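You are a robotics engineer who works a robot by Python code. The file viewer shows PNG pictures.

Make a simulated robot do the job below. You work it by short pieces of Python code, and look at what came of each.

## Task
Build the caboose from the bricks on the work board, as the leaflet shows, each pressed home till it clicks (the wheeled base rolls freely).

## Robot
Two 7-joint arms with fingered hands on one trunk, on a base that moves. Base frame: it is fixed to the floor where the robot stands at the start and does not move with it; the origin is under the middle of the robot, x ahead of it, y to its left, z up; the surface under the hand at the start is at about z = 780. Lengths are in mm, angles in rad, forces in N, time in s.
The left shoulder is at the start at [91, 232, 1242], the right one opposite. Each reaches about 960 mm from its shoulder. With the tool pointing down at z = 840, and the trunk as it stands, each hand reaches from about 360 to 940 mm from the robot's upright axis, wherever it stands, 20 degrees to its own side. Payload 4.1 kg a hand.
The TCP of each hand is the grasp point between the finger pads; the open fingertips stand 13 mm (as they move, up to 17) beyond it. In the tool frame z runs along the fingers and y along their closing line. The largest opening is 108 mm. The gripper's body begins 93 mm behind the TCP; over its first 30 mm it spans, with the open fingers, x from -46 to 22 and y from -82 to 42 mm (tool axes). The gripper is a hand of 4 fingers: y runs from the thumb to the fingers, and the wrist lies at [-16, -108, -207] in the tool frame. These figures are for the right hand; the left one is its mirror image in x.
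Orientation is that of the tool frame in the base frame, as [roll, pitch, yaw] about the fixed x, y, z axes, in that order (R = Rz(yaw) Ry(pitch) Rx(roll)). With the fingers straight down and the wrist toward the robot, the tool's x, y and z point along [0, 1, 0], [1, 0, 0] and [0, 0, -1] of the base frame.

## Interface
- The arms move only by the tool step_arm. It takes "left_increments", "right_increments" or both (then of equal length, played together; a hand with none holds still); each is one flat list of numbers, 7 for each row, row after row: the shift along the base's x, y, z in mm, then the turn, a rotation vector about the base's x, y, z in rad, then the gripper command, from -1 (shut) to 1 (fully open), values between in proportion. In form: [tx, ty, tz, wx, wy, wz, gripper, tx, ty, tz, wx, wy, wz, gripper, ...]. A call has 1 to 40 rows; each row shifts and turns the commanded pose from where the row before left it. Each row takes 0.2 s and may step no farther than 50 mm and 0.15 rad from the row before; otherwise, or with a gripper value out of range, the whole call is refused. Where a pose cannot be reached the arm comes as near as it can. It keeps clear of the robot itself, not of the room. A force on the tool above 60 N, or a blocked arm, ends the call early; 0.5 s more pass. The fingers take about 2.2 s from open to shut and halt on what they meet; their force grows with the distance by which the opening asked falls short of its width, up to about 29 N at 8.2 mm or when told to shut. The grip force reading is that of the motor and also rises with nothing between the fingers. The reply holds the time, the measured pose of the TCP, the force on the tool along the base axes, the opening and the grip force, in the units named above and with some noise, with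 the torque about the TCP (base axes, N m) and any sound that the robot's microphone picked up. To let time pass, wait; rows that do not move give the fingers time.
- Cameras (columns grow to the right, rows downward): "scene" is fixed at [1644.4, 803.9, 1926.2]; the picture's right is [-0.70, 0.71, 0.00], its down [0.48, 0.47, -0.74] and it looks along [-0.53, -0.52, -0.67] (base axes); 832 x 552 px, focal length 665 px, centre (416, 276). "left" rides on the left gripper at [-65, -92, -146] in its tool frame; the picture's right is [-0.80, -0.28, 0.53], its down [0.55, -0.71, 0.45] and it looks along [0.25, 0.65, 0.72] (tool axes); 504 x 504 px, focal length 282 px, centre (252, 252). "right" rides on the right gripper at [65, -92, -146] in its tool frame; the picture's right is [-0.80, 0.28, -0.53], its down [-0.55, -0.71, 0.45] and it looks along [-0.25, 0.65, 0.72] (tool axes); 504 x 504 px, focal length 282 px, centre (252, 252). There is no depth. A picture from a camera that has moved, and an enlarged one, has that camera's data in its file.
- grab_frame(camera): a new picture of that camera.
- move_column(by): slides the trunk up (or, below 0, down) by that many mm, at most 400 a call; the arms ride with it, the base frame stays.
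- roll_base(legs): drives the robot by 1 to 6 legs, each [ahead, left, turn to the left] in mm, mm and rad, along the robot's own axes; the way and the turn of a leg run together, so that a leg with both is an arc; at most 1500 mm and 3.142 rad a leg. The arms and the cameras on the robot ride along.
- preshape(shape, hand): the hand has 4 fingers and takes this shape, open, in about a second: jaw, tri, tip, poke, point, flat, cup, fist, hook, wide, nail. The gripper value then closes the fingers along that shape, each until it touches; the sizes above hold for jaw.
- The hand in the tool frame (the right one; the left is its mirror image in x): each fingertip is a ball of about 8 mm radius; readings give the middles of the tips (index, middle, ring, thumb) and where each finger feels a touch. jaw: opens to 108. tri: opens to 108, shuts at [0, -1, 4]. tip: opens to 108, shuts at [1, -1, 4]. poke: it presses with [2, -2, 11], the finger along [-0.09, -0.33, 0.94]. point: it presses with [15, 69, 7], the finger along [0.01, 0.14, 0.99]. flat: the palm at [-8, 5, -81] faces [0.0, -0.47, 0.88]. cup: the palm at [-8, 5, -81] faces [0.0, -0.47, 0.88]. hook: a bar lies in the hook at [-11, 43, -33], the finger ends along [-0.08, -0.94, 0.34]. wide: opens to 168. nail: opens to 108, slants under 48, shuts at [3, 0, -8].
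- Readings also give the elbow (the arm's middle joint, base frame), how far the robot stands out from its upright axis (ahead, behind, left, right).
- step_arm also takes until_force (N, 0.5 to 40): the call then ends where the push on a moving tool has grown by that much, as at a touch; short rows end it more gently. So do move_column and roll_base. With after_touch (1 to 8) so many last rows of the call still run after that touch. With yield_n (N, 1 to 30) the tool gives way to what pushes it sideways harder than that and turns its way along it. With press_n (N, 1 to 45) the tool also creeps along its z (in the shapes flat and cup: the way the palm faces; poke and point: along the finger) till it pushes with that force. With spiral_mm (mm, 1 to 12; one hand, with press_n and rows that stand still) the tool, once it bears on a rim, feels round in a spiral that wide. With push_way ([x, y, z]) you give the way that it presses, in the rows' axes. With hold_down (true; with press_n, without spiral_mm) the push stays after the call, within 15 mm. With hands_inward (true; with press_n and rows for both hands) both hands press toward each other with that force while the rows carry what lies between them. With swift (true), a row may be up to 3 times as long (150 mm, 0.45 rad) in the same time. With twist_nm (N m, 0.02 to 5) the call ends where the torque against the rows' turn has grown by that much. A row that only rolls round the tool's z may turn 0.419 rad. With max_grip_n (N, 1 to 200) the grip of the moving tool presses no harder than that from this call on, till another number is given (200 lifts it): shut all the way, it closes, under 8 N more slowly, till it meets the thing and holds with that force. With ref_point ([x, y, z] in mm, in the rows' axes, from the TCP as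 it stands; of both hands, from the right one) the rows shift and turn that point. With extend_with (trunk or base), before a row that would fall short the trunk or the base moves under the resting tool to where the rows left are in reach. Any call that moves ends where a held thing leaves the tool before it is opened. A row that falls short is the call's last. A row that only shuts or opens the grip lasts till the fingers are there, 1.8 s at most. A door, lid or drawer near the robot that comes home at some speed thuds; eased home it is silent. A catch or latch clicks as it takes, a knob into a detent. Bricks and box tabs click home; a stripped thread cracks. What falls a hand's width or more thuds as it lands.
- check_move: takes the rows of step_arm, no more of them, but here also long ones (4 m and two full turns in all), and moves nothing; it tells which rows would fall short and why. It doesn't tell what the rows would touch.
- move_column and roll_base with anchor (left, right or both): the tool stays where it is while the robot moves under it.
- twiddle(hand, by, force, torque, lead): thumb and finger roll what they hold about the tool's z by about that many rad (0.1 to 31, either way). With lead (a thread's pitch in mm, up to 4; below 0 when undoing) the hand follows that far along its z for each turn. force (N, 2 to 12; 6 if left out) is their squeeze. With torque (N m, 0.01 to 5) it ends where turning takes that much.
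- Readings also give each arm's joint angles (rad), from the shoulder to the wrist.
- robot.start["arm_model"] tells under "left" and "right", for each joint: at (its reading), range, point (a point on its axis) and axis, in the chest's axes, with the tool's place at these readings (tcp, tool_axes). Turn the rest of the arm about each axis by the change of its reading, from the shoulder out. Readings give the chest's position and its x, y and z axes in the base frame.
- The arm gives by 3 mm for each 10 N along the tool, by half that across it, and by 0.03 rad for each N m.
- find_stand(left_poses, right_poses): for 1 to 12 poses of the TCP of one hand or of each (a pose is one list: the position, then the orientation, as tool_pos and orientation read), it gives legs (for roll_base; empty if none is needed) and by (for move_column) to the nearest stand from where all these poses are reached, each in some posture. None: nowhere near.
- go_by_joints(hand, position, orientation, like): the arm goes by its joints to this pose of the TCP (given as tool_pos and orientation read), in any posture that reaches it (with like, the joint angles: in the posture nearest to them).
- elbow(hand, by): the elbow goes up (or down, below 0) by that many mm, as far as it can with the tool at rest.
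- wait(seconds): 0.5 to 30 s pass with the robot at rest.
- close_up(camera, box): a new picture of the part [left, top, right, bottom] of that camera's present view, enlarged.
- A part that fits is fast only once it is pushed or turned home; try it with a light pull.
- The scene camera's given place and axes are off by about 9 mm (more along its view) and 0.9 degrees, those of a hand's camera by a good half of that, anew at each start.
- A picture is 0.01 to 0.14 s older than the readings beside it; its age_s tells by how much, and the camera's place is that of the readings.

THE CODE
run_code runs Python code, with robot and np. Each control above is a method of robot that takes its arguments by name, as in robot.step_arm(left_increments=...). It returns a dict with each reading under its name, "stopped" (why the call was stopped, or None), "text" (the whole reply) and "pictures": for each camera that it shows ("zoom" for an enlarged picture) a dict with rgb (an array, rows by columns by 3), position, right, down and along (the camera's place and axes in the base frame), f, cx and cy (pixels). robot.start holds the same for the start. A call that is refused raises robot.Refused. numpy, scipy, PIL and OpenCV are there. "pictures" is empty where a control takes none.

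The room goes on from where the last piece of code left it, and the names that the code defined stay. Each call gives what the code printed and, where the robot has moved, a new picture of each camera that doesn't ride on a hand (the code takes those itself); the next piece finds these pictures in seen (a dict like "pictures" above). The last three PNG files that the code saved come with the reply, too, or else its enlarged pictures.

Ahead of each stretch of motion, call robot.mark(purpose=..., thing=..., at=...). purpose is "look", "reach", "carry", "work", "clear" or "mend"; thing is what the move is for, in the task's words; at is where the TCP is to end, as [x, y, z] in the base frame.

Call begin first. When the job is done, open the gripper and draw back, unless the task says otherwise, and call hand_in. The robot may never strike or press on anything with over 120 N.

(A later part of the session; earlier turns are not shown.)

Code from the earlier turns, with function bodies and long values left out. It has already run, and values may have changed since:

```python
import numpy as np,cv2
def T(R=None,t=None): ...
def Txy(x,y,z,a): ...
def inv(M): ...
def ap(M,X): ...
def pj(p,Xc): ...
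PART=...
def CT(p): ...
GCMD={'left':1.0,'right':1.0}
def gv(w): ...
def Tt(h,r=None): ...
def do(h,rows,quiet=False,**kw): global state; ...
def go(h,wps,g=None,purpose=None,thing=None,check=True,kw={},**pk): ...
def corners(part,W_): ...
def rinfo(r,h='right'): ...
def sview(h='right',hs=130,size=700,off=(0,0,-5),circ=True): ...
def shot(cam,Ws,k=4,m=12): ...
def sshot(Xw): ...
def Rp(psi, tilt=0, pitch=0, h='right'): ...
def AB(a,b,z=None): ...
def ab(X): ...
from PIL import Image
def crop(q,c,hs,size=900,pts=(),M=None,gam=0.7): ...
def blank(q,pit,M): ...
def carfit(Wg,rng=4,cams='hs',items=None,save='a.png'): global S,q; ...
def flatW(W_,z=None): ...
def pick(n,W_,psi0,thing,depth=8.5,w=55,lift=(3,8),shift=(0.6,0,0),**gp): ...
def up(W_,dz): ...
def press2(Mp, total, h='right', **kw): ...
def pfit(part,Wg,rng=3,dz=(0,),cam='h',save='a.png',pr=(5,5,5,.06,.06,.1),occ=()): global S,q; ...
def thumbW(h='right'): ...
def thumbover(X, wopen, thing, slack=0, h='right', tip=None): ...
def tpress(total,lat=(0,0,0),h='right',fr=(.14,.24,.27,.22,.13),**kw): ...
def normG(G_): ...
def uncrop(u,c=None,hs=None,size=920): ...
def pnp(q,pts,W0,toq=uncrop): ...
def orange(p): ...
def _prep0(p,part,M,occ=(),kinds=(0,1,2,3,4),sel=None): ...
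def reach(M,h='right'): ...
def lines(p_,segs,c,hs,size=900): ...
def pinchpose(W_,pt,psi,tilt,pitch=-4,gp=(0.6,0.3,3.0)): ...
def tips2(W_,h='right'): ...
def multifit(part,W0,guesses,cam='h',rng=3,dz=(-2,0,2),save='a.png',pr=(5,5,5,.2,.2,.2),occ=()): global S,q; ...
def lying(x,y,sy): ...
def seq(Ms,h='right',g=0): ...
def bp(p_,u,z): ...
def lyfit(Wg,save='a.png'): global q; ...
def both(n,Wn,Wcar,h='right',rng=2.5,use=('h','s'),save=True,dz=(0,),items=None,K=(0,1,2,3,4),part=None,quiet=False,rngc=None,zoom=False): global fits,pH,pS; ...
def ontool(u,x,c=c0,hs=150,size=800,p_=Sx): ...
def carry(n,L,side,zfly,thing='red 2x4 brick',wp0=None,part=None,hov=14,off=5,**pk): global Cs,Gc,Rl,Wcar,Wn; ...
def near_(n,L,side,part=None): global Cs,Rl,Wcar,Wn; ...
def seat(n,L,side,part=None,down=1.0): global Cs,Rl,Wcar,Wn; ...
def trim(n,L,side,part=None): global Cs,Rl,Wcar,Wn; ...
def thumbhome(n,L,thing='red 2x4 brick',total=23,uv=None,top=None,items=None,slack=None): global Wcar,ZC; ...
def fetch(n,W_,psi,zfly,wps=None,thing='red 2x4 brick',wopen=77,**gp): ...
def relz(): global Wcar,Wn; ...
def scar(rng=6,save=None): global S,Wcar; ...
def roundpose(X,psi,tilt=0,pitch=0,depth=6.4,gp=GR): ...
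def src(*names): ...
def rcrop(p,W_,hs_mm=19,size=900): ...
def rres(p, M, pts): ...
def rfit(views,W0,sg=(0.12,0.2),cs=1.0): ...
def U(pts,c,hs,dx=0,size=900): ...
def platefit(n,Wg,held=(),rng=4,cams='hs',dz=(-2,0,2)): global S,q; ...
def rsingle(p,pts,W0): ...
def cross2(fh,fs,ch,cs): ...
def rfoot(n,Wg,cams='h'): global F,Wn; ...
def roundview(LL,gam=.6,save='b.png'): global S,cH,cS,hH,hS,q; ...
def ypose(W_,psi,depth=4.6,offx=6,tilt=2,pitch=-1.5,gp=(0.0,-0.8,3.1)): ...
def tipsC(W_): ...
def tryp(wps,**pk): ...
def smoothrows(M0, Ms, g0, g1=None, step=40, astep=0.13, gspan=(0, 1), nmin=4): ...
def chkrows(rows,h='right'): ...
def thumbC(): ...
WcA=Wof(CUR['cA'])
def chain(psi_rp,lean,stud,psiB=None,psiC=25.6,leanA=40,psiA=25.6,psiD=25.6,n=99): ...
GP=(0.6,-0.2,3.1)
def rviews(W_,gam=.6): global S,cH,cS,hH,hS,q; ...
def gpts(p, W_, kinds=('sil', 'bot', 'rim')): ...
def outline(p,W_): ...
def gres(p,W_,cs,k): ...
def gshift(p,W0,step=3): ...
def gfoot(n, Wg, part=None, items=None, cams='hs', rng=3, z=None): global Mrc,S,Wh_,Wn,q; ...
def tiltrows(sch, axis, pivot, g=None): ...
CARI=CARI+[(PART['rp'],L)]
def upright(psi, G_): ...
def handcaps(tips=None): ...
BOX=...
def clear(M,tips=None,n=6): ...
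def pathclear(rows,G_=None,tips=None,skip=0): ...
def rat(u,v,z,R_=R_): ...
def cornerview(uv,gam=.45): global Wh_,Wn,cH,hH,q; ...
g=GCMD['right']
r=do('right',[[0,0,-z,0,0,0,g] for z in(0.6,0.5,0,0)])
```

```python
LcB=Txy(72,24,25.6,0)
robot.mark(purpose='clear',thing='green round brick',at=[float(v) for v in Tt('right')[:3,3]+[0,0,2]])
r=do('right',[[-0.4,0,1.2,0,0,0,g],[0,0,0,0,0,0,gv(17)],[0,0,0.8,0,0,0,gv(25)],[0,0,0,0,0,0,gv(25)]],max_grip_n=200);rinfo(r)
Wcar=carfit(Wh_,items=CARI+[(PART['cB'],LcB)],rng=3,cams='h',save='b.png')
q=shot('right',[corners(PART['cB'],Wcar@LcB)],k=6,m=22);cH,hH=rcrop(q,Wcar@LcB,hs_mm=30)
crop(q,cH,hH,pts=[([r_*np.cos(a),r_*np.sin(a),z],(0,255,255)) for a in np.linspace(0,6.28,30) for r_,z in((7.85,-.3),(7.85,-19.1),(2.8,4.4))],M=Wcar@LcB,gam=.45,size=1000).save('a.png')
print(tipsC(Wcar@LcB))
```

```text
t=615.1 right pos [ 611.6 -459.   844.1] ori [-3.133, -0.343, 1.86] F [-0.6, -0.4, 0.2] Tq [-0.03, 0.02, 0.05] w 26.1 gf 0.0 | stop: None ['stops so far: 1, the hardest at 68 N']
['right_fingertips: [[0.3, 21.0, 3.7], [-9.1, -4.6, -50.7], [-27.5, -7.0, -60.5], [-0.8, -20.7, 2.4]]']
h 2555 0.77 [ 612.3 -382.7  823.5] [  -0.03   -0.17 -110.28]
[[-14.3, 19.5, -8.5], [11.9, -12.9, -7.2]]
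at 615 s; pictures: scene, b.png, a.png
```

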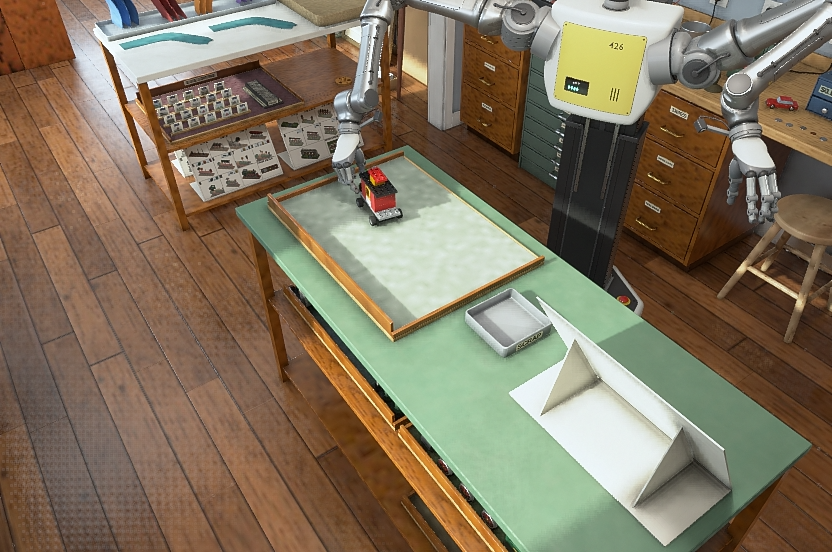

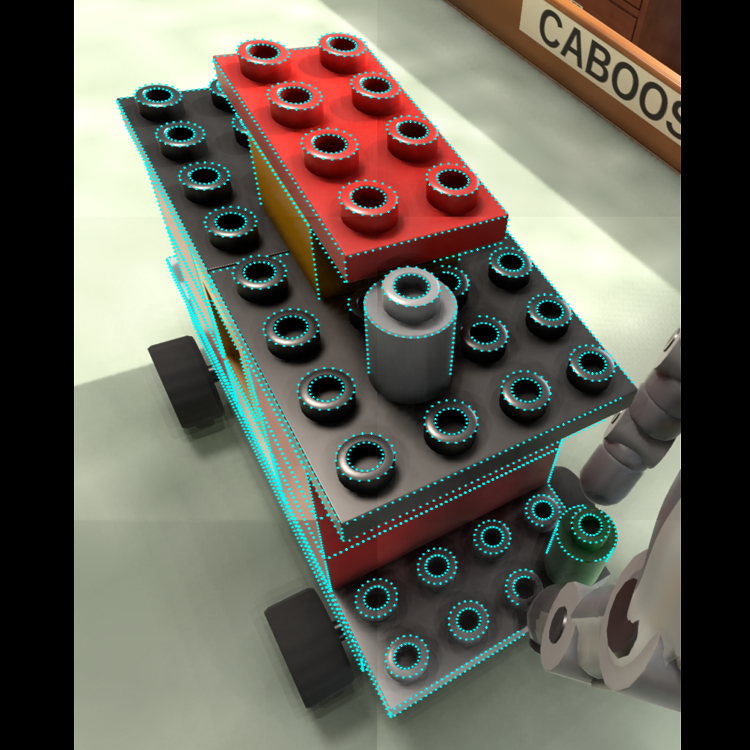

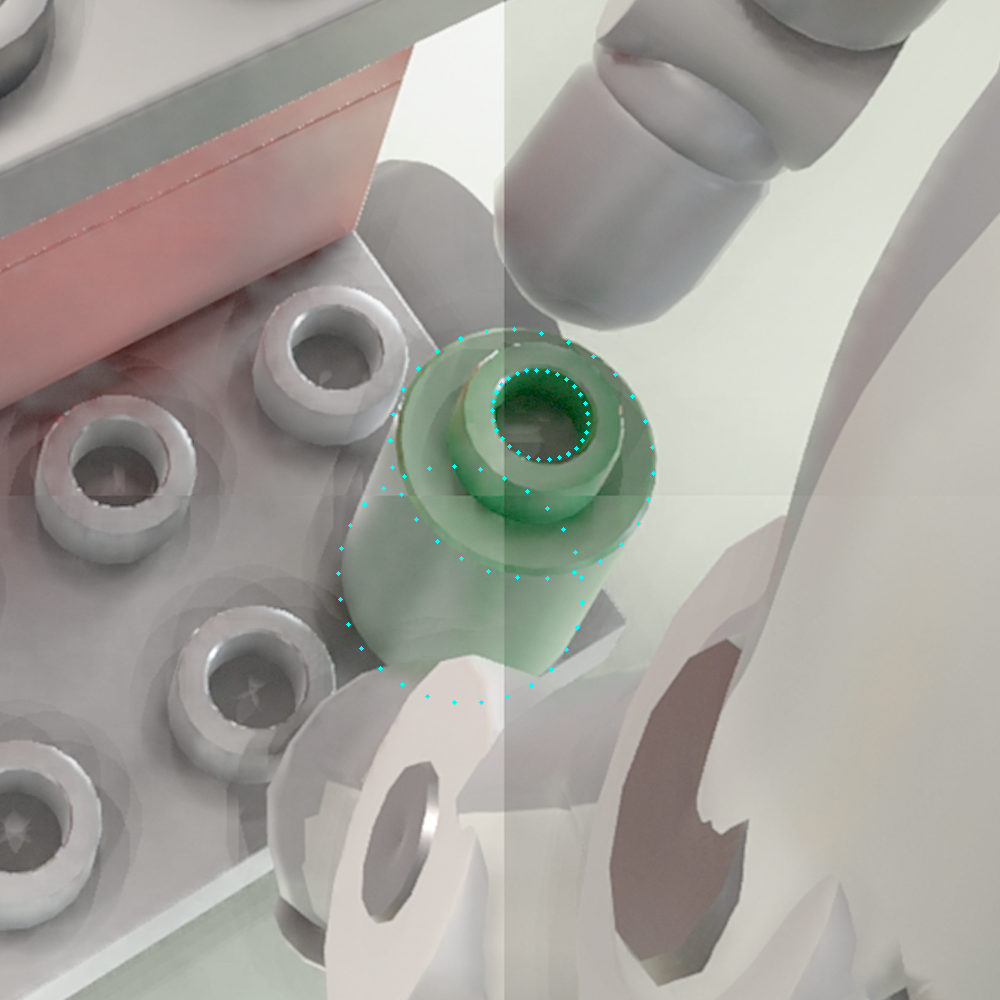

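```python
CARI=CARI+[(PART['cB'],LcB)]
BOX['cB']=([65,17,6],[79,31,30])
for u,v in((-72,-8),(-56,-24),(-56,-8),(72,8),(56,24)):BOX['st%d,%d'%(u,v)]=([u-4,v-4,6],[u+4,v+4,10.8])
tc=[[1.2,12.7,3.5],[0,0,0],[0,0,0],[0,-13,2.7]];to=[[0.3,21,3.7],[0,0,0],[0,0,0],[-0.8,-21,2.4]]
for psi in(5,15,25,35,45,60):
    for lean in(25,32,40,48):
        M=roundpose(ap(Wcar,[-72,-24,25.6]),psi,lean,0,depth=5.5,gp=GP)
        big=lambda c:[x for x in c if x[2] in('roof','wall','top')][0]
        print(psi,lean,big(clear(M,tc,200)),big(clear(M,to,200)),big(clear(up(M,10),tc,200)),clear(M,tc,1),clear(M,to,1))
S=sshot(WcA[:3,3]+[-10,0,20])
pts=[(AB(a,b,791.4+z),c) for a in range(40,260,6) for b,z,c in((0,0,(0,255,255)),(0,15,(255,0,255)),(0,30,(255,255,0)))]
crop(S,(416,276),300,size=1100,pts=pts,M=np.eye(4)).save('a.png')
```

```text
5 25 (-8.0, 'ring2', 'roof') (-8.0, 'ring2', 'roof') (-2.1, 'ring2', 'roof') [(-8.0, 'ring2', 'roof')] [(-8.0, 'ring2', 'roof')]
5 32 (-2.2, 'ring2', 'roof') (-2.2, 'ring2', 'roof') (1.0, 'ring2', 'roof') [(-2.2, 'ring2', 'roof')] [(-2.2, 'ring2', 'roof')]
5 40 (4.3, 'ring2', 'roof') (4.3, 'ring2', 'roof') (6.0, 'ring2', 'roof') [(-0.5, 'ixn', 'st-72,-8')] [(1.6, 'ix1', 'st-72,-8')]
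5 48 (9.8, 'th1', 'wall') (9.2, 'th1', 'wall') (9.8, 'th1', 'wall') [(0.1, 'ixn', 'st-72,-8')] [(1.7, 'ix1', 'st-72,-8')]
15 25 (-7.8, 'ring2', 'roof') (-7.8, 'ring2', 'roof') (-2.0, 'ring2', 'roof') [(-7.8, 'ring2', 'roof')] [(-7.8, 'ring2', 'roof')]
15 32 (-2.6, 'ring2', 'roof') (-2.6, 'ring2', 'roof') (0.7, 'ring2', 'roof') [(-2.6, 'ring2', 'roof')] [(-2.6, 'ring2', 'roof')]
15 40 (3.3, 'ring2', 'roof') (3.3, 'ring2', 'roof') (5.0, 'ring2', 'roof') [(0.1, 'ixn', 'st-72,-8')] [(3.3, 'ring2', 'roof')]
15 48 (7.3, 'thn', 'wall') (5.6, 'th1', 'wall') (7.3, 'thn', 'wall') [(0.4, 'ixn', 'st-72,-8')] [(3.4, 'ix1', 'st-72,-8')]
25 25 (-7.5, 'ring2', 'roof') (-7.5, 'ring2', 'roof') (-1.9, 'ring2', 'roof') [(-7.5, 'ring2', 'roof')] [(-7.5, 'ring2', 'roof')]
25 32 (-3.0, 'ring2', 'roof') (-3.0, 'ring2', 'roof') (0.5, 'ring2', 'roof') [(-3.0, 'ring2', 'roof')] [(-3.0, 'ring2', 'roof')]
25 40 (2.1, 'ring2', 'roof') (1.7, 'th1', 'wall') (4.0, 'ring2', 'roof') [(1.7, 'ixn', 'st-72,-8')] [(1.7, 'th1', 'wall')]
25 48 (4.7, 'thn', 'wall') (1.9, 'th1', 'wall') (4.7, 'thn', 'wall') [(1.7, 'ixn', 'st-72,-8')] [(1.9, 'th1', 'wall')]
35 25 (-6.9, 'ring2', 'roof') (-6.9, 'ring2', 'roof') (-1.8, 'ring2', 'roof') [(-6.9, 'ring2', 'roof')] [(-6.9, 'ring2', 'roof')]
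35 32 (-3.3, 'ring2', 'roof') (-3.3, 'ring2', 'roof') (0.3, 'ring2', 'roof') [(-3.3, 'ring2', 'roof')] [(-3.3, 'ring2', 'roof')]
35 40 (0.8, 'ring2', 'roof') (-1.7, 'th1', 'wall') (2.9, 'ring2', 'roof') [(0.8, 'ring2', 'roof')] [(-1.7, 'th1', 'wall')]
35 48 (2.9, 'thn', 'wall') (-1.5, 'th1', 'wall') (2.9, 'thn', 'wall') [(1.6, 'th1', 'st-56,-24')] [(-1.5, 'th1', 'wall')]
45 25 (-6.2, 'ring2', 'roof') (-6.2, 'ring2', 'roof') (-1.5, 'ring2', 'roof') [(-6.2, 'ring2', 'roof')] [(-6.2, 'ring2', 'roof')]
45 32 (-3.6, 'ring2', 'roof') (-4.5, 'thn', 'wall') (0.1, 'ring2', 'roof') [(-3.6, 'ring2', 'roof')] [(-4.5, 'thn', 'wall')]
45 40 (-0.5, 'ring2', 'roof') (-4.5, 'thn', 'wall') (1.9, 'ring2', 'roof') [(-0.5, 'ring2', 'roof')] [(-4.5, 'thn', 'wall')]
45 48 (1.9, 'thn', 'wall') (-4.5, 'thn', 'wall') (1.9, 'thn', 'wall') [(1.1, 'th1', 'st-56,-24')] [(-4.5, 'thn', 'wall')]
60 25 (-4.8, 'ring2', 'roof') (-9.0, 'th1', 'wall') (-4.2, 'th2', 'wall') [(-4.8, 'ring2', 'roof')] [(-9.0, 'th1', 'wall')]
60 32 (-3.8, 'ring2', 'roof') (-8.2, 'th1', 'wall') (-2.0, 'th1', 'wall') [(-3.8, 'ring2', 'roof')] [(-8.2, 'th1', 'wall')]
60 40 (-2.5, 'ring2', 'roof') (-7.9, 'th1', 'wall') (-1.0, 'th1', 'wall') [(-2.5, 'ring2', 'roof')] [(-7.9, 'th1', 'wall')]
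60 48 (-0.3, 'th1', 'wall') (-7.1, 'th1', 'wall') (-0.3, 'th1', 'wall') [(-0.3, 'th1', 'wall')] [(-7.1, 'th1', 'wall')]
at 615 s; pictures: a.png
```

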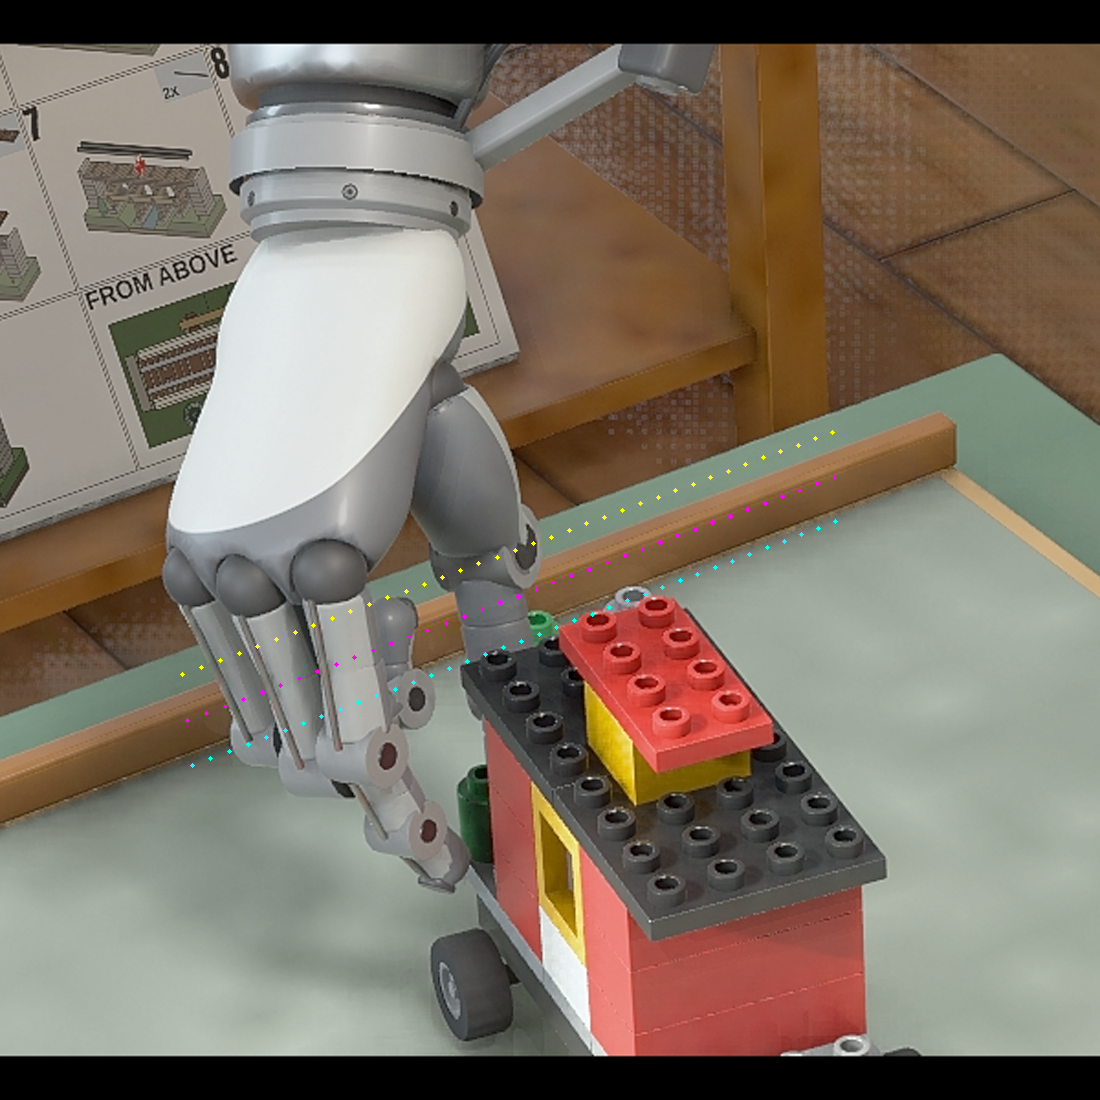

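```python
LEAN=47
def rimclear(M,tips):
    out=[]
    for nm,a,b,R_ in handcaps(tips):
        P=ap(M,np.linspace(np.array(a,float),np.array(b,float),10));bb=np.array([ab(X)[1] for X in P])
        out.append((round(float(np.min(np.hypot(np.maximum(np.maximum(bb+2,-14-bb),0),np.maximum(P[:,2]-807,0)))-R_),1),nm))
    return sorted(out)[0]
t34=[[0,24.5,3.8],[0,0,0],[0,0,0],[-2,-26,1.8]]
for psi in(-10,0,8,18):
    M=roundpose(WcA[:3,3],psi,LEAN,0,depth=5.5,gp=GP);print(psi,clear(M,t34,3),[c for c in clear(M,t34,300) if c[2]!='board'][0],rimclear(M,t34))
M0=Tt('right');xh=Rp(17)[:,0];yh=Rp(17)[:,1]
Mg=roundpose(WcA[:3,3],5,LEAN,0,depth=5.5,gp=GP);Mh=up(Mg,24)
W1_=T(M0[:3,:3],M0[:3,3]-xh*22-yh*2.5+[0,0,6]);W2_=T(Rp(14,-8),M0[:3,3]-xh*62-yh*22+[0,0,22]);W3_=T(Rp(8,32),np.array([535,-556,862.]))
rows=smoothrows(M0,[W1_,W2_,W3_,Mh],GCMD['right'],gv(35),gspan=(0.25,0.8),step=26);print(len(rows),chkrows(rows));print(pathclear(rows,None,t34))
F_=roundpose(ap(Wcar,[-72,-24,25.6]),18,LEAN,0,depth=5.5,gp=GP)
print(seq([W1_,W2_,W3_,Mh,Mg,up(Mg,50),T(F_[:3,:3],np.array([500,-400,880.])),up(F_,20),F_]))
```

```text
-10 [(5.3, 'ixn', 'board'), (5.4, 'ix1', 'board'), (7.7, 'th1', 'board')] (26.7, 'palm1', 'deck') (17.3, 'ixn')
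0 [(5.3, 'ixn', 'board'), (5.4, 'ix1', 'board'), (7.7, 'th1', 'board')] (31.7, 'palm1', 'deck') (12.9, 'th1')
8 [(5.3, 'ixn', 'board'), (5.4, 'ix1', 'board'), (7.7, 'th1', 'board')] (38.1, 'ix3', 'deck') (9.2, 'thn')
18 [(5.3, 'ixn', 'board'), (5.4, 'ix1', 'board'), (7.7, 'th1', 'board')] (43.9, 'ix3', 'deck') (4.6, 'thn')
12 every row is in reach
[(3.4, 'ixn', 'wh11'), (6.7, 'ixn', 'wh11'), (22.4, 'ix1', 'cB'), (40.5, 'ix1', 'cB'), (51.8, 'ix1', 'cB'), (58.6, 'ix2', 'cB'), (59.6, 'ixn', 'board'), (58.9, 'ixn', 'board'), (57.2, 'palm1', 'roof'), (45.0, 'palm1', 'roof'), (35.7, 'ixn', 'board'), (29.3, 'ixn', 'board')]
every row is in reach
at 615 s; pictures: scene
```

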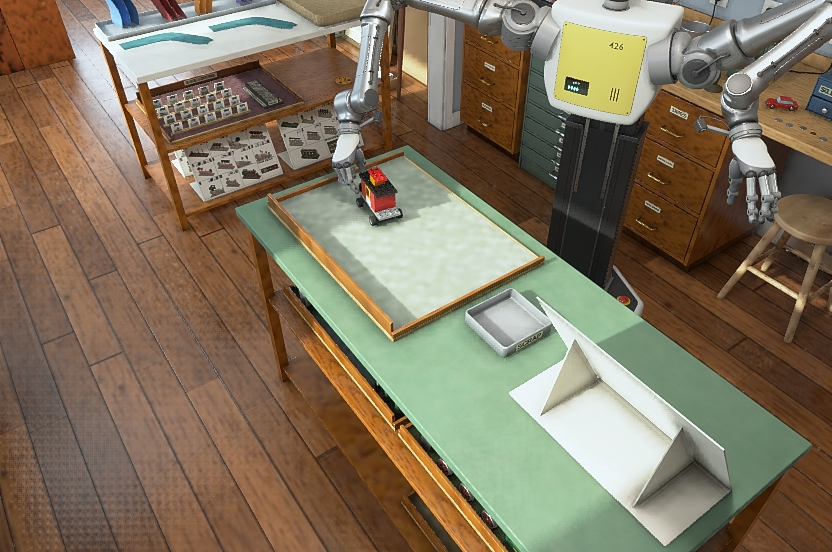

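```python
robot.mark(purpose='reach',thing='green round brick',at=[float(v) for v in Mh[:3,3]])
r=do('right',rows);rinfo(r);print(r['right_joint angles'],Tt('right')[:3,3]-Mh[:3,3])
W1=pfit(PART['cA'],WcA,rng=5,dz=(-2,0,2),pr=(5,5,3,.002,.002,.002))
print('by camera',tipsC(W1))
scar(save='c.png');sview('right',160,off=(0,0,0)).save('b.png')
```

```text
t=620.2 right pos [ 512.3 -546.8  833.4] ori [-3.134, 0.822, 1.659] F [-0.4, 0.5, -0.4] Tq [-0.02, 0.0, 0.02] w 34.1 gf 0.1 | stop: None ['stops so far: 1, the hardest at 68 N']
['right_fingertips: [[-0.4, 25.1, 4.0], [-10.1, -3.7, -50.9], [-27.5, -7.0, -60.5], [-2.6, -25.9, 2.5]]']
[-0.346, 1.253, -0.492, 2.197, -0.218, -1.424, 0.918] [0.86 0.64 1.72]
fit 98 0.89 [ 512.3 -552.1  809.9] [  0.     0.   -20.19] tips [[22.3, 12.7, 21.0], [-23.8, -9.2, 23.9]]
by camera [[22.3, 12.1, 20.5], [-23.8, -9.8, 23.3]]
car 2948 0.56 [ 611.6 -381.8  823.1] [  -0.06   -0.12 -110.2 ]
at 620 s; pictures: scene, a.png, c.png, b.png
```

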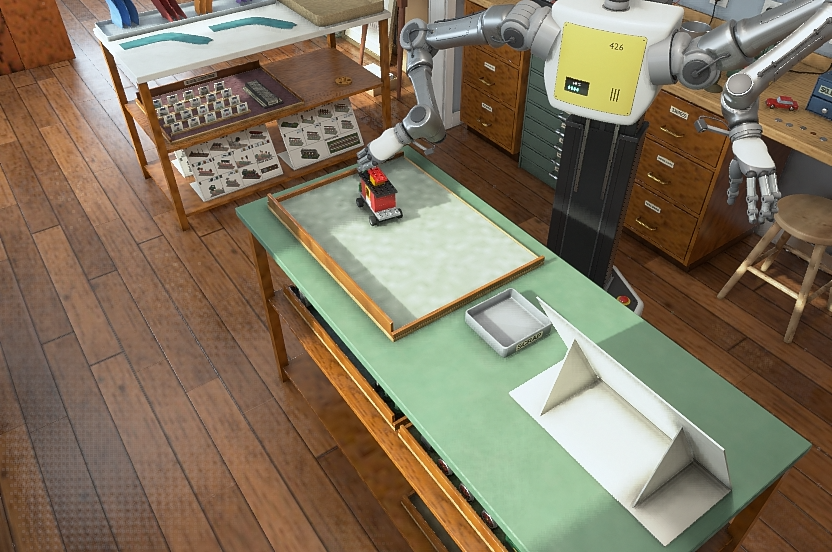

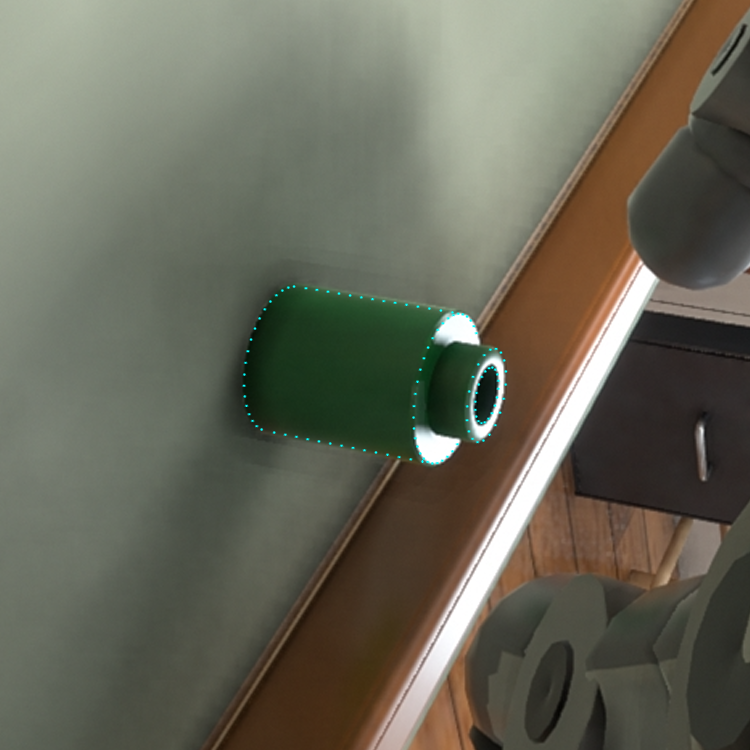

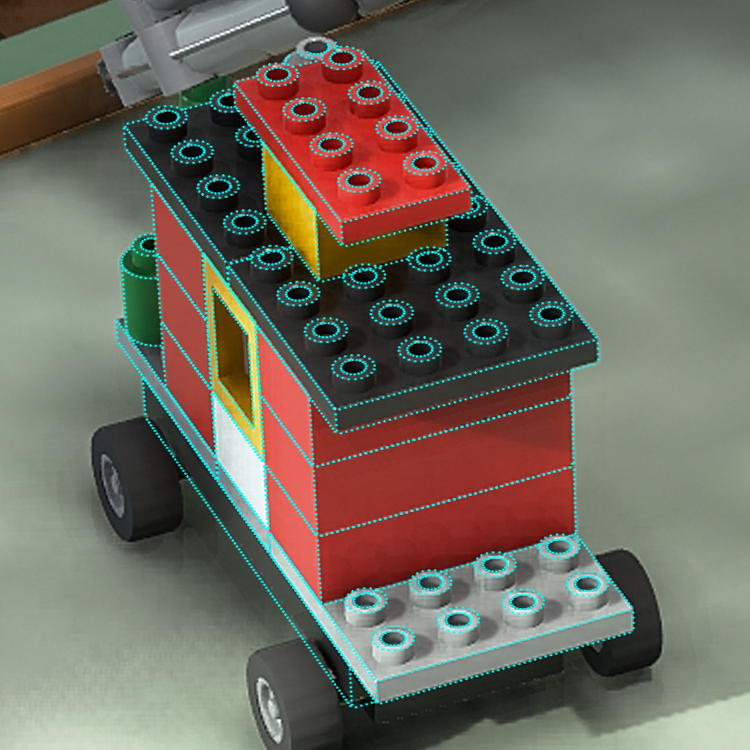

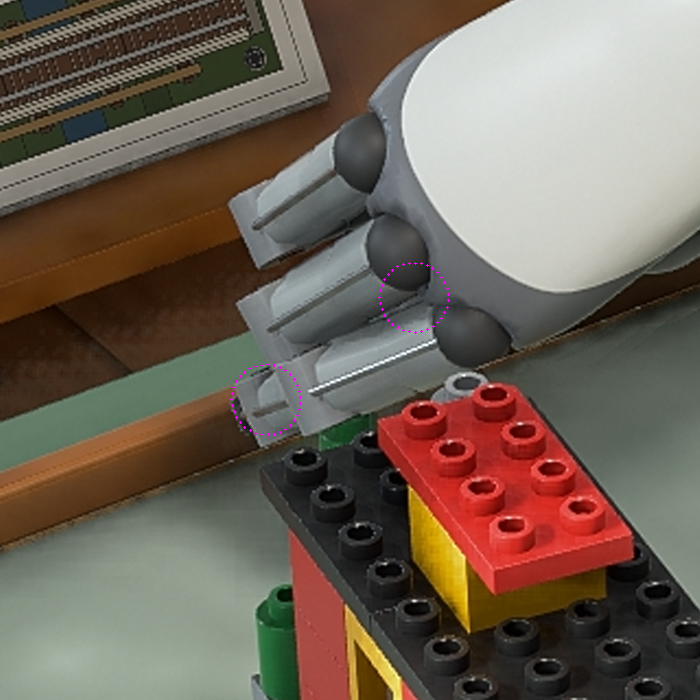

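```python
Wn=Txy(511.3,-550.2,810.5,0)
Mg=roundpose(Wn[:3,3],5,LEAN,pitch=-0.5,depth=5.3,gp=GP)
r=go('right',[Mg],gv(32),'reach','green round brick',nmin=4,kw=dict(until_force=5));rinfo(r)
W1=pfit(PART['cA'],Wn,rng=4,dz=(-1.5,0,1.5),pr=(5,5,3,.002,.002,.002),save='b.png')
print('by camera',tipsC(W1),'in tool',np.round((inv(q['tool'])@W1)[:3,3],2),'target',np.round((inv(Mg)@Wn)[:3,3],2),np.round(q['tool'][:3,3],1))
rviews(W1,gam=.5)
```

```text
t=621.6 right pos [ 510.  -547.9  805.5] ori [3.133, 0.827, 1.658] F [0.4, -0.2, -0.4] Tq [0.02, 0.02, 0.0] w 31.9 gf 0.0 | stop: None ['stops so far: 1, the hardest at 68 N']
   err [-1.32  0.43 -2.25] [-6.95  2.29  6.21] rows 4
['right_fingertips: [[0.0, 24.5, 4.4], [-10.1, -3.7, -50.9], [-27.5, -7.0, -60.5], [-2.4, -24.3, 2.5]]']
fit 98 0.89 [ 512.3 -550.3  811.7] [ 0. -0. -0.] tips [[22.5, 1.4, -9.0], [-26.1, -3.4, -6.2]]
by camera [[24.0, 2.0, -7.2], [-24.6, -2.9, -4.5]] in tool [-5.23  0.45 -0.84] target [-3.28 -0.15 -0.51] [ 511.6 -547.4  807.2]
at 622 s; pictures: scene, b.png, a.png
```

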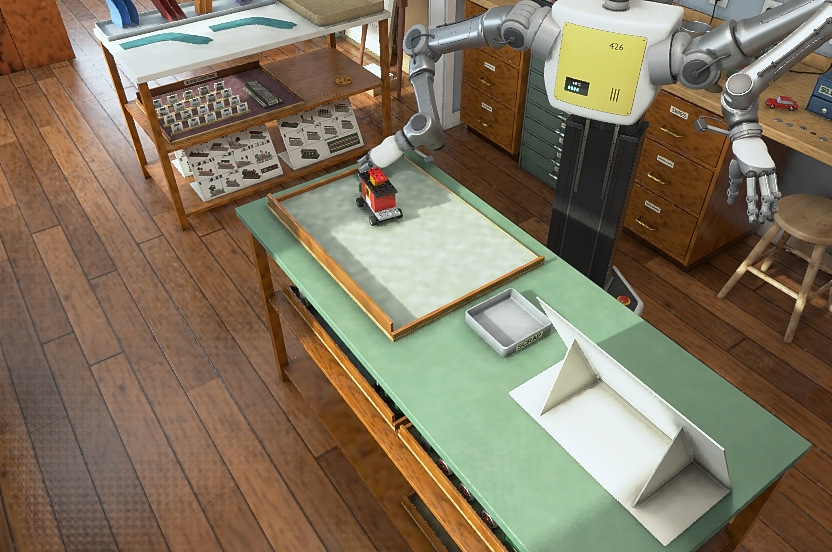

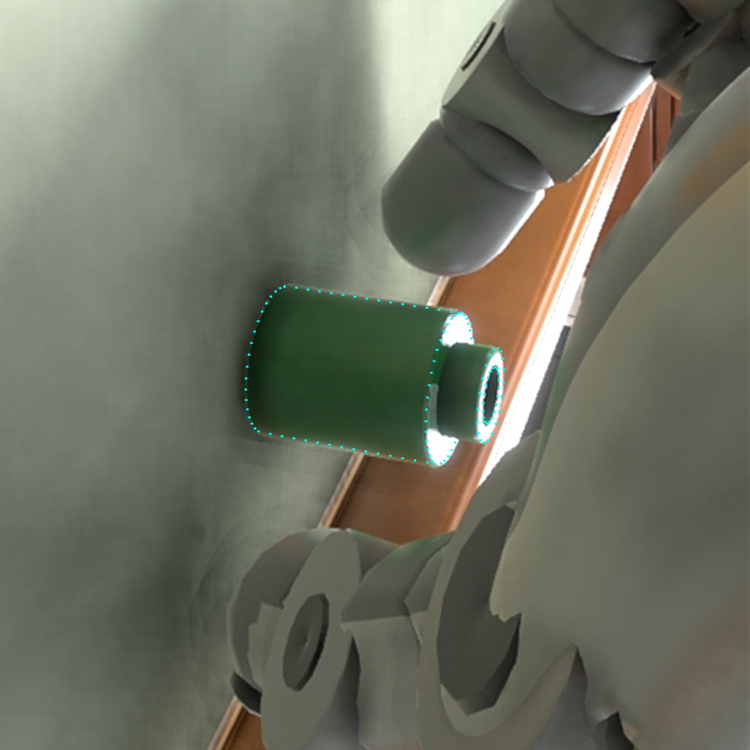

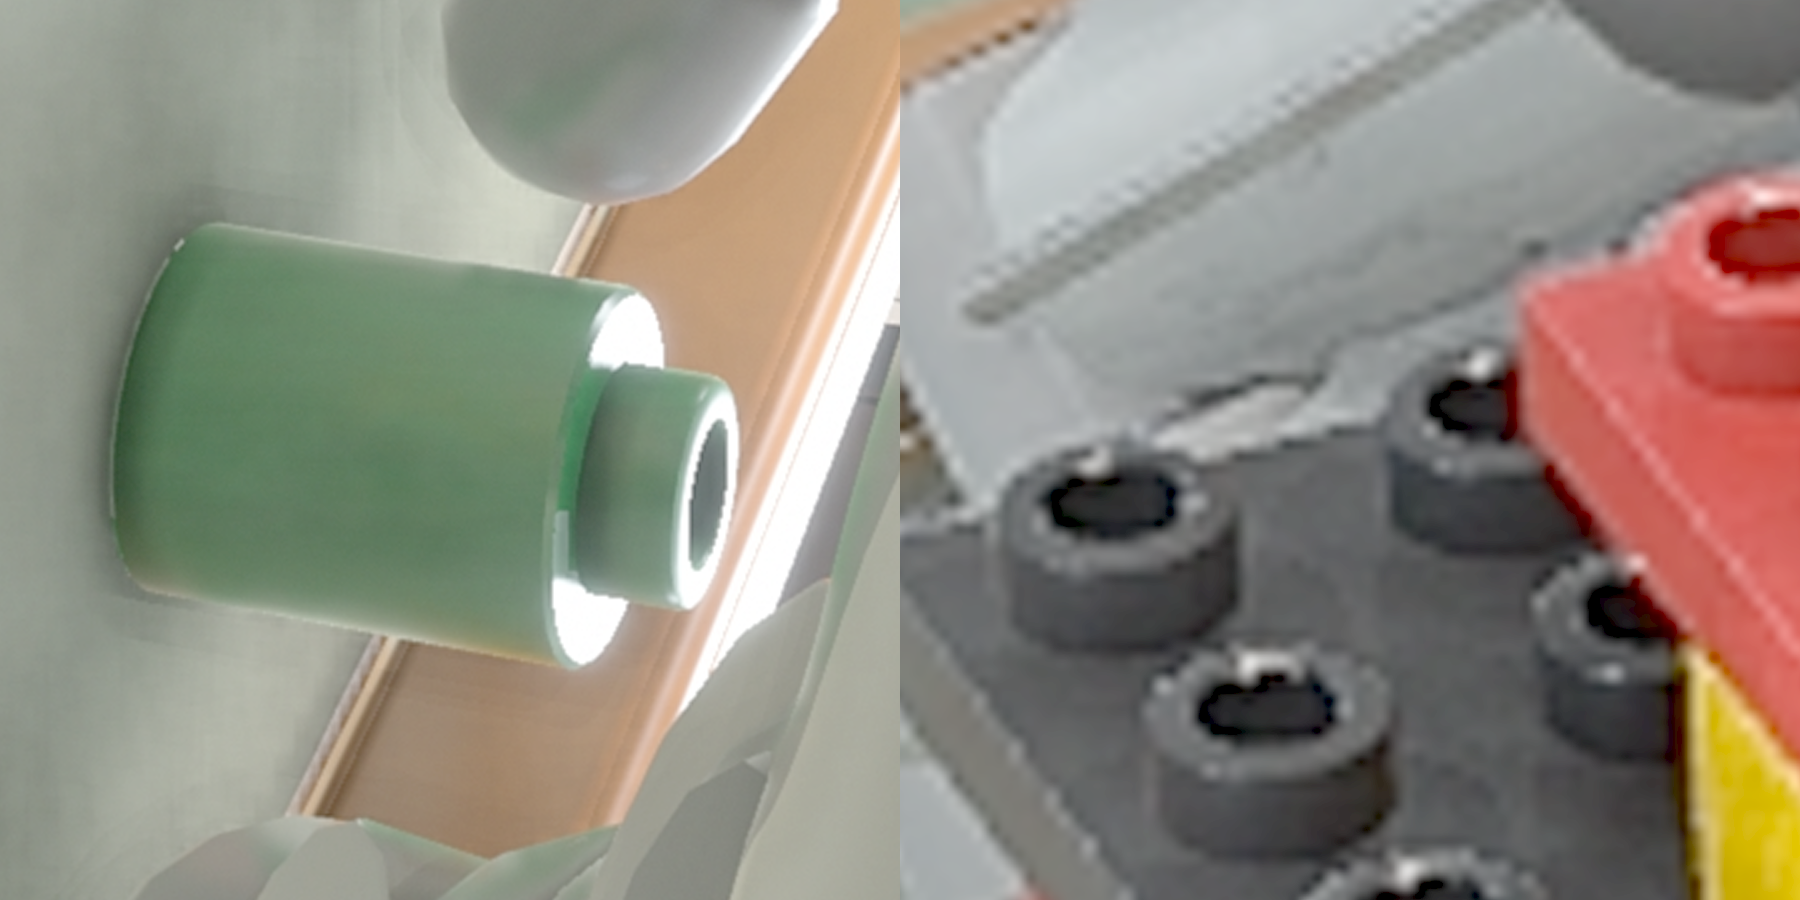

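```python
pH_=U(dict(sil=[(260,229),(420,256),(590,286),(200,599),(350,626),(520,659)],bot=[(112,500),(125,355),(160,272),(120,560)],rim=[(543,560),(555,430),(590,322)],hole=[(690,540),(699,460),(720,420),(729,470),(700,567)],sbase=[(578,550),(585,440),(605,385)]),cH,hH)
Wr=rfit([(q,pH_)],W1);print(tipsC(Wr),'in tool',np.round((inv(q['tool'])@Wr)[:3,3],2))
for W_ in(W1,Wr):
    mid=ap(q['tool'],GP)-W_[:3,3];Rl_=Rp(5);print('pinch point from round top: across',round(mid@Rl_[:,0],2),'along',round(mid@Rl_[:,1],2),'z',round(mid[2],2))
```

```text
round [ 511.86 -549.73  811.85] [0.19 0.14 0.  ] sd [0.41 0.58 0.24 0.73 0.59] scene off [0. 0. 0.] rms 0.75
[[24.4, 1.4, -7.4], [-24.2, -3.4, -4.8]] in tool [-4.99  0.11 -1.4 ]
pinch point from round top: across 1.05 along -0.61 z -6.96
pinch point from round top: across 0.49 along -0.26 z -7.16
at 622 s; pictures: none, as the robot has not moved
```

```python
d=-0.6*Rl_[:,0]+0.3*Rl_[:,1]+np.array([0,0,1.0]);G_=inv(T(None,d)@q['tool'])@Wr;g=gv(6.5)
robot.mark(purpose='carry',thing='green round brick',at=[float(v) for v in Tt('right')[:3,3]+[0,0,14]])
r=do('right',[list(d)+[0,0,0,gv(27)],[0,0,0,0,0,0,g],[0,0,0,0,0,0,g],[0,0,0,0,0,0,g],[0,0,3,0,0,0,g],[0,0,9,0,0,0,g]],max_grip_n=13);rinfo(r)
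Wn=Tt('right')@G_;rviews(Wn,gam=.5)
```

```text
t=624.1 right pos [ 511.4 -548.   819.8] ori [3.133, 0.827, 1.658] F [0.3, -0.3, 0.5] Tq [0.0, -0.04, 0.01] w 11.8 gf 13.0 | stop: None ['stops so far: 1, the hardest at 68 N']
['right_fingertips: [[0.2, 13.1, 3.9], [-8.9, -2.7, -62.6], [-26.9, -5.2, -71.3], [-0.2, -13.4, 2.9]]', 'right_touch: [[1.4, 7.8, 3.0], -, -, [1.7, -6.9, 2.2]]']
at 624 s; pictures: scene, a.png
```

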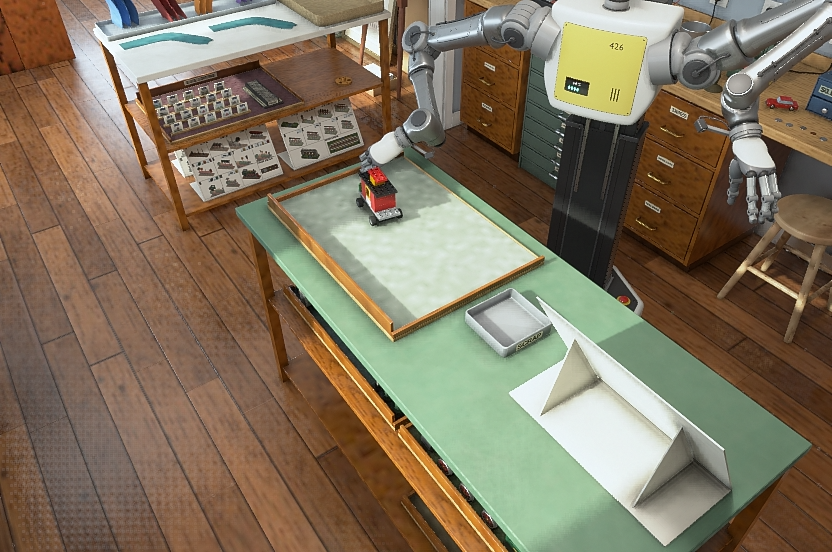

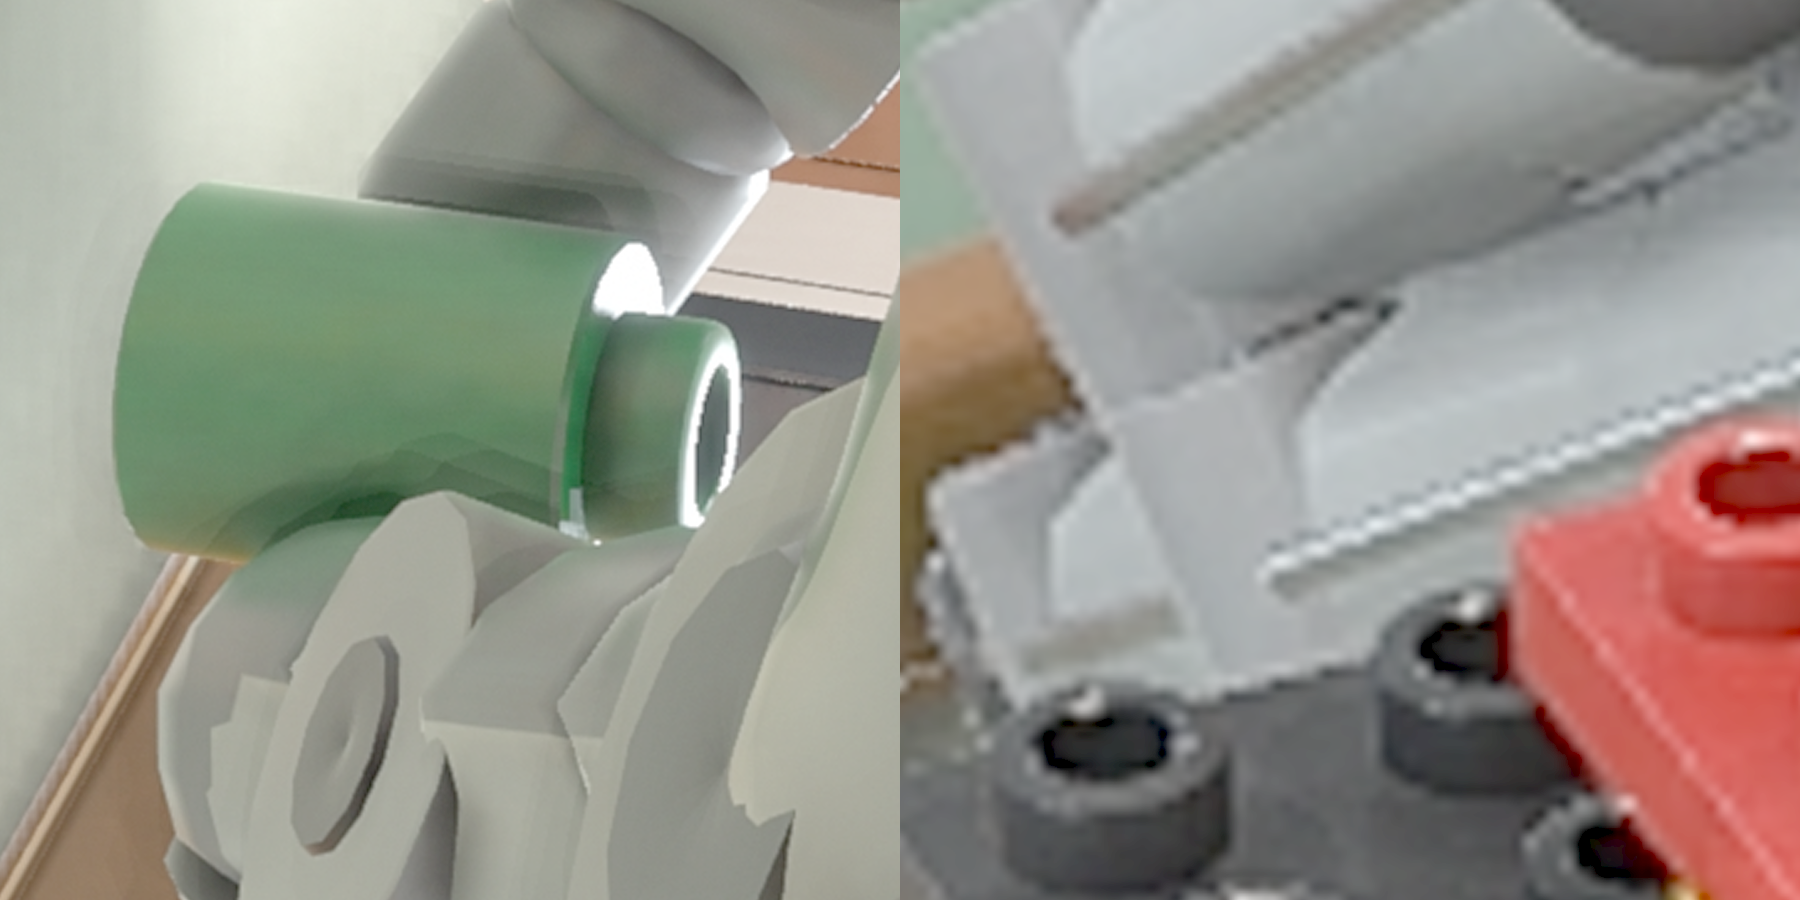

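```python
pH_=U(dict(sil=[(240,185),(420,209),(590,232),(180,552),(240,561)],bot=[(113,430),(124,315),(160,222),(120,500)],rim=[(550,480),(562,365),(596,265)],hole=[(696,470),(705,400),(726,365),(731,420),(703,512)],sbase=[(583,480),(590,380),(607,332)]),cH,hH)
Wr=rfit([(q,pH_)],Wn);print(tipsC(Wr),'in tool',np.round((inv(q['tool'])@Wr)[:3,3],2))
mid=ap(q['tool'],GP)-Wr[:3,3];print('pinch point from round top: across',round(mid@Rl_[:,0],2),'along',round(mid@Rl_[:,1],2),'z',round(mid[2],2))
Mrc=inv(CT(q))@Wr;Gr=inv(q['tool'])@Wr
R_,x=upright(17,Gr);print(x)
def rat(u,v,z,R_): return T(R_,ap(Wcar,[u,v,z])-R_@Gr[:3,3])
M0=Tt('right');M1=rat(-72.5,-24.5,25.6+11.5,R_)
print(np.round(ap(inv(Wcar),M0[:3,3])),clear(rat(-72,-24,25.6,R_),None,6))
Ms=[rat(150,-85,25,upright(7,Gr)[0]),rat(20,-135,42,upright(12,Gr)[0]),rat(-78,-92,50,R_),rat(-88,-44,44,R_),M1]
rows=smoothrows(M0,Ms,GCMD['right'],step=36);print(len(rows),chkrows(rows));pc_=pathclear(rows,Gr);print(pc_)
```

```text
round [ 512.3  -547.56  823.55] [ 0.52  1.65 -0.03] sd [0.43 0.57 0.25 0.71 0.62] scene off [0. 0. 0.] rms 0.74
[[13.1, -2.3, -6.7], [-13.3, -4.3, -6.6]] in tool [-2.73  0.51 -3.48]
pinch point from round top: across -2.58 along -0.65 z -6.92
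[47.92 -1.93]
[192. -37.  -4.] [(-0.3, 'ix1', 'st-72,-8'), (-0.3, 'ixn', 'st-72,-8'), (0.7, 'th1', 'st-56,-24'), (3.6, 'th1', 'deck'), (3.7, 'thn', 'wall'), (4.0, 'ix1', 'deck')]
13 every row is in reach
[(14.3, 'round', 'board'), (21.4, 'round', 'board'), (31.7, 'round', 'board'), (38.7, 'ix2', 'wh1-1'), (36.6, 'ix2', 'wh1-1'), (44.2, 'ixn', 'wh1-1'), (52.3, 'round', 'board'), (55.6, 'round', 'board'), (50.0, 'ixn', 'wh-1-1'), (37.4, 'ixn', 'wh-1-1'), (26.9, 'ixn', 'deck'), (14.3, 'round', 'deck'), (4.4, 'thn', 'wall')]
at 624 s; pictures: scene
```

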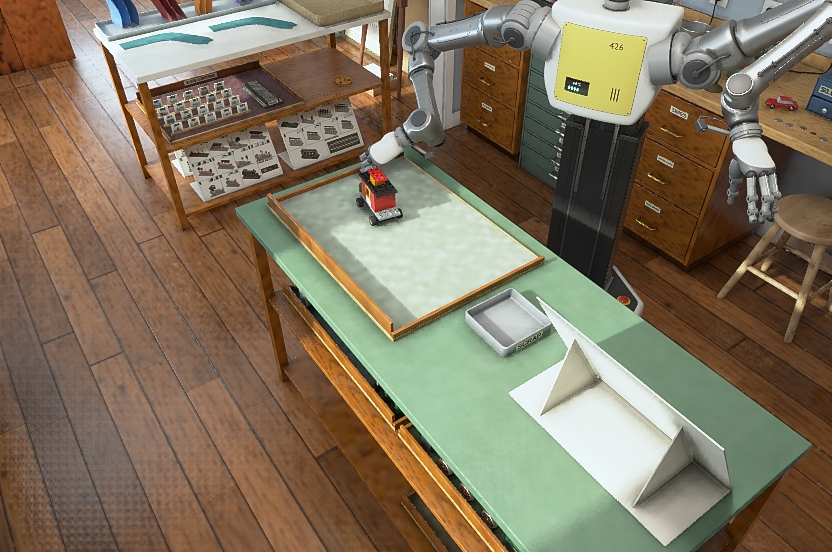

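```python
def grab6():
    p_=shot('right',[corners(PART['cG'],CT(q)@Mrc)],k=6,m=10);c_=pj(p_,ap(Mrc,[0,0,-7]));return np.array(crop(p_,c_,p_['f']*19/ap(Mrc,[0,0,-7])[2],gam=.5))
A0=grab6()
r=robot.wait(seconds=1.5);state=r;rinfo(r)
A1=grab6()
def gm(A):
    a=A.astype(float);return np.clip((a[...,1]-np.maximum(a[...,0],a[...,2])-12)/15,0,1).astype(np.float32)[150:600,80:420]
print(cv2.phaseCorrelate(gm(A0),gm(A1)))
o=Image.new('RGB',(1800,900));o.paste(Image.fromarray(A0),(0,0));o.paste(Image.fromarray(A1),(900,0));o.save('a.png')
```

```text
['right_mean force: [0.04, 0.05, -0.34]', 'right_fingertips: [[0.2, 13.1, 3.9], [-8.9, -2.7, -62.6], [-26.4, -3.8, -71.6], [-0.2, -13.4, 2.9]]', 'right_touch: [[2.2, 8.0, 3.0], -, -, [1.6, -6.4, 2.1]]']
((-0.19013551969433706, -0.20423828508307906), 0.7686248880080235)
at 626 s; pictures: scene, a.png
```

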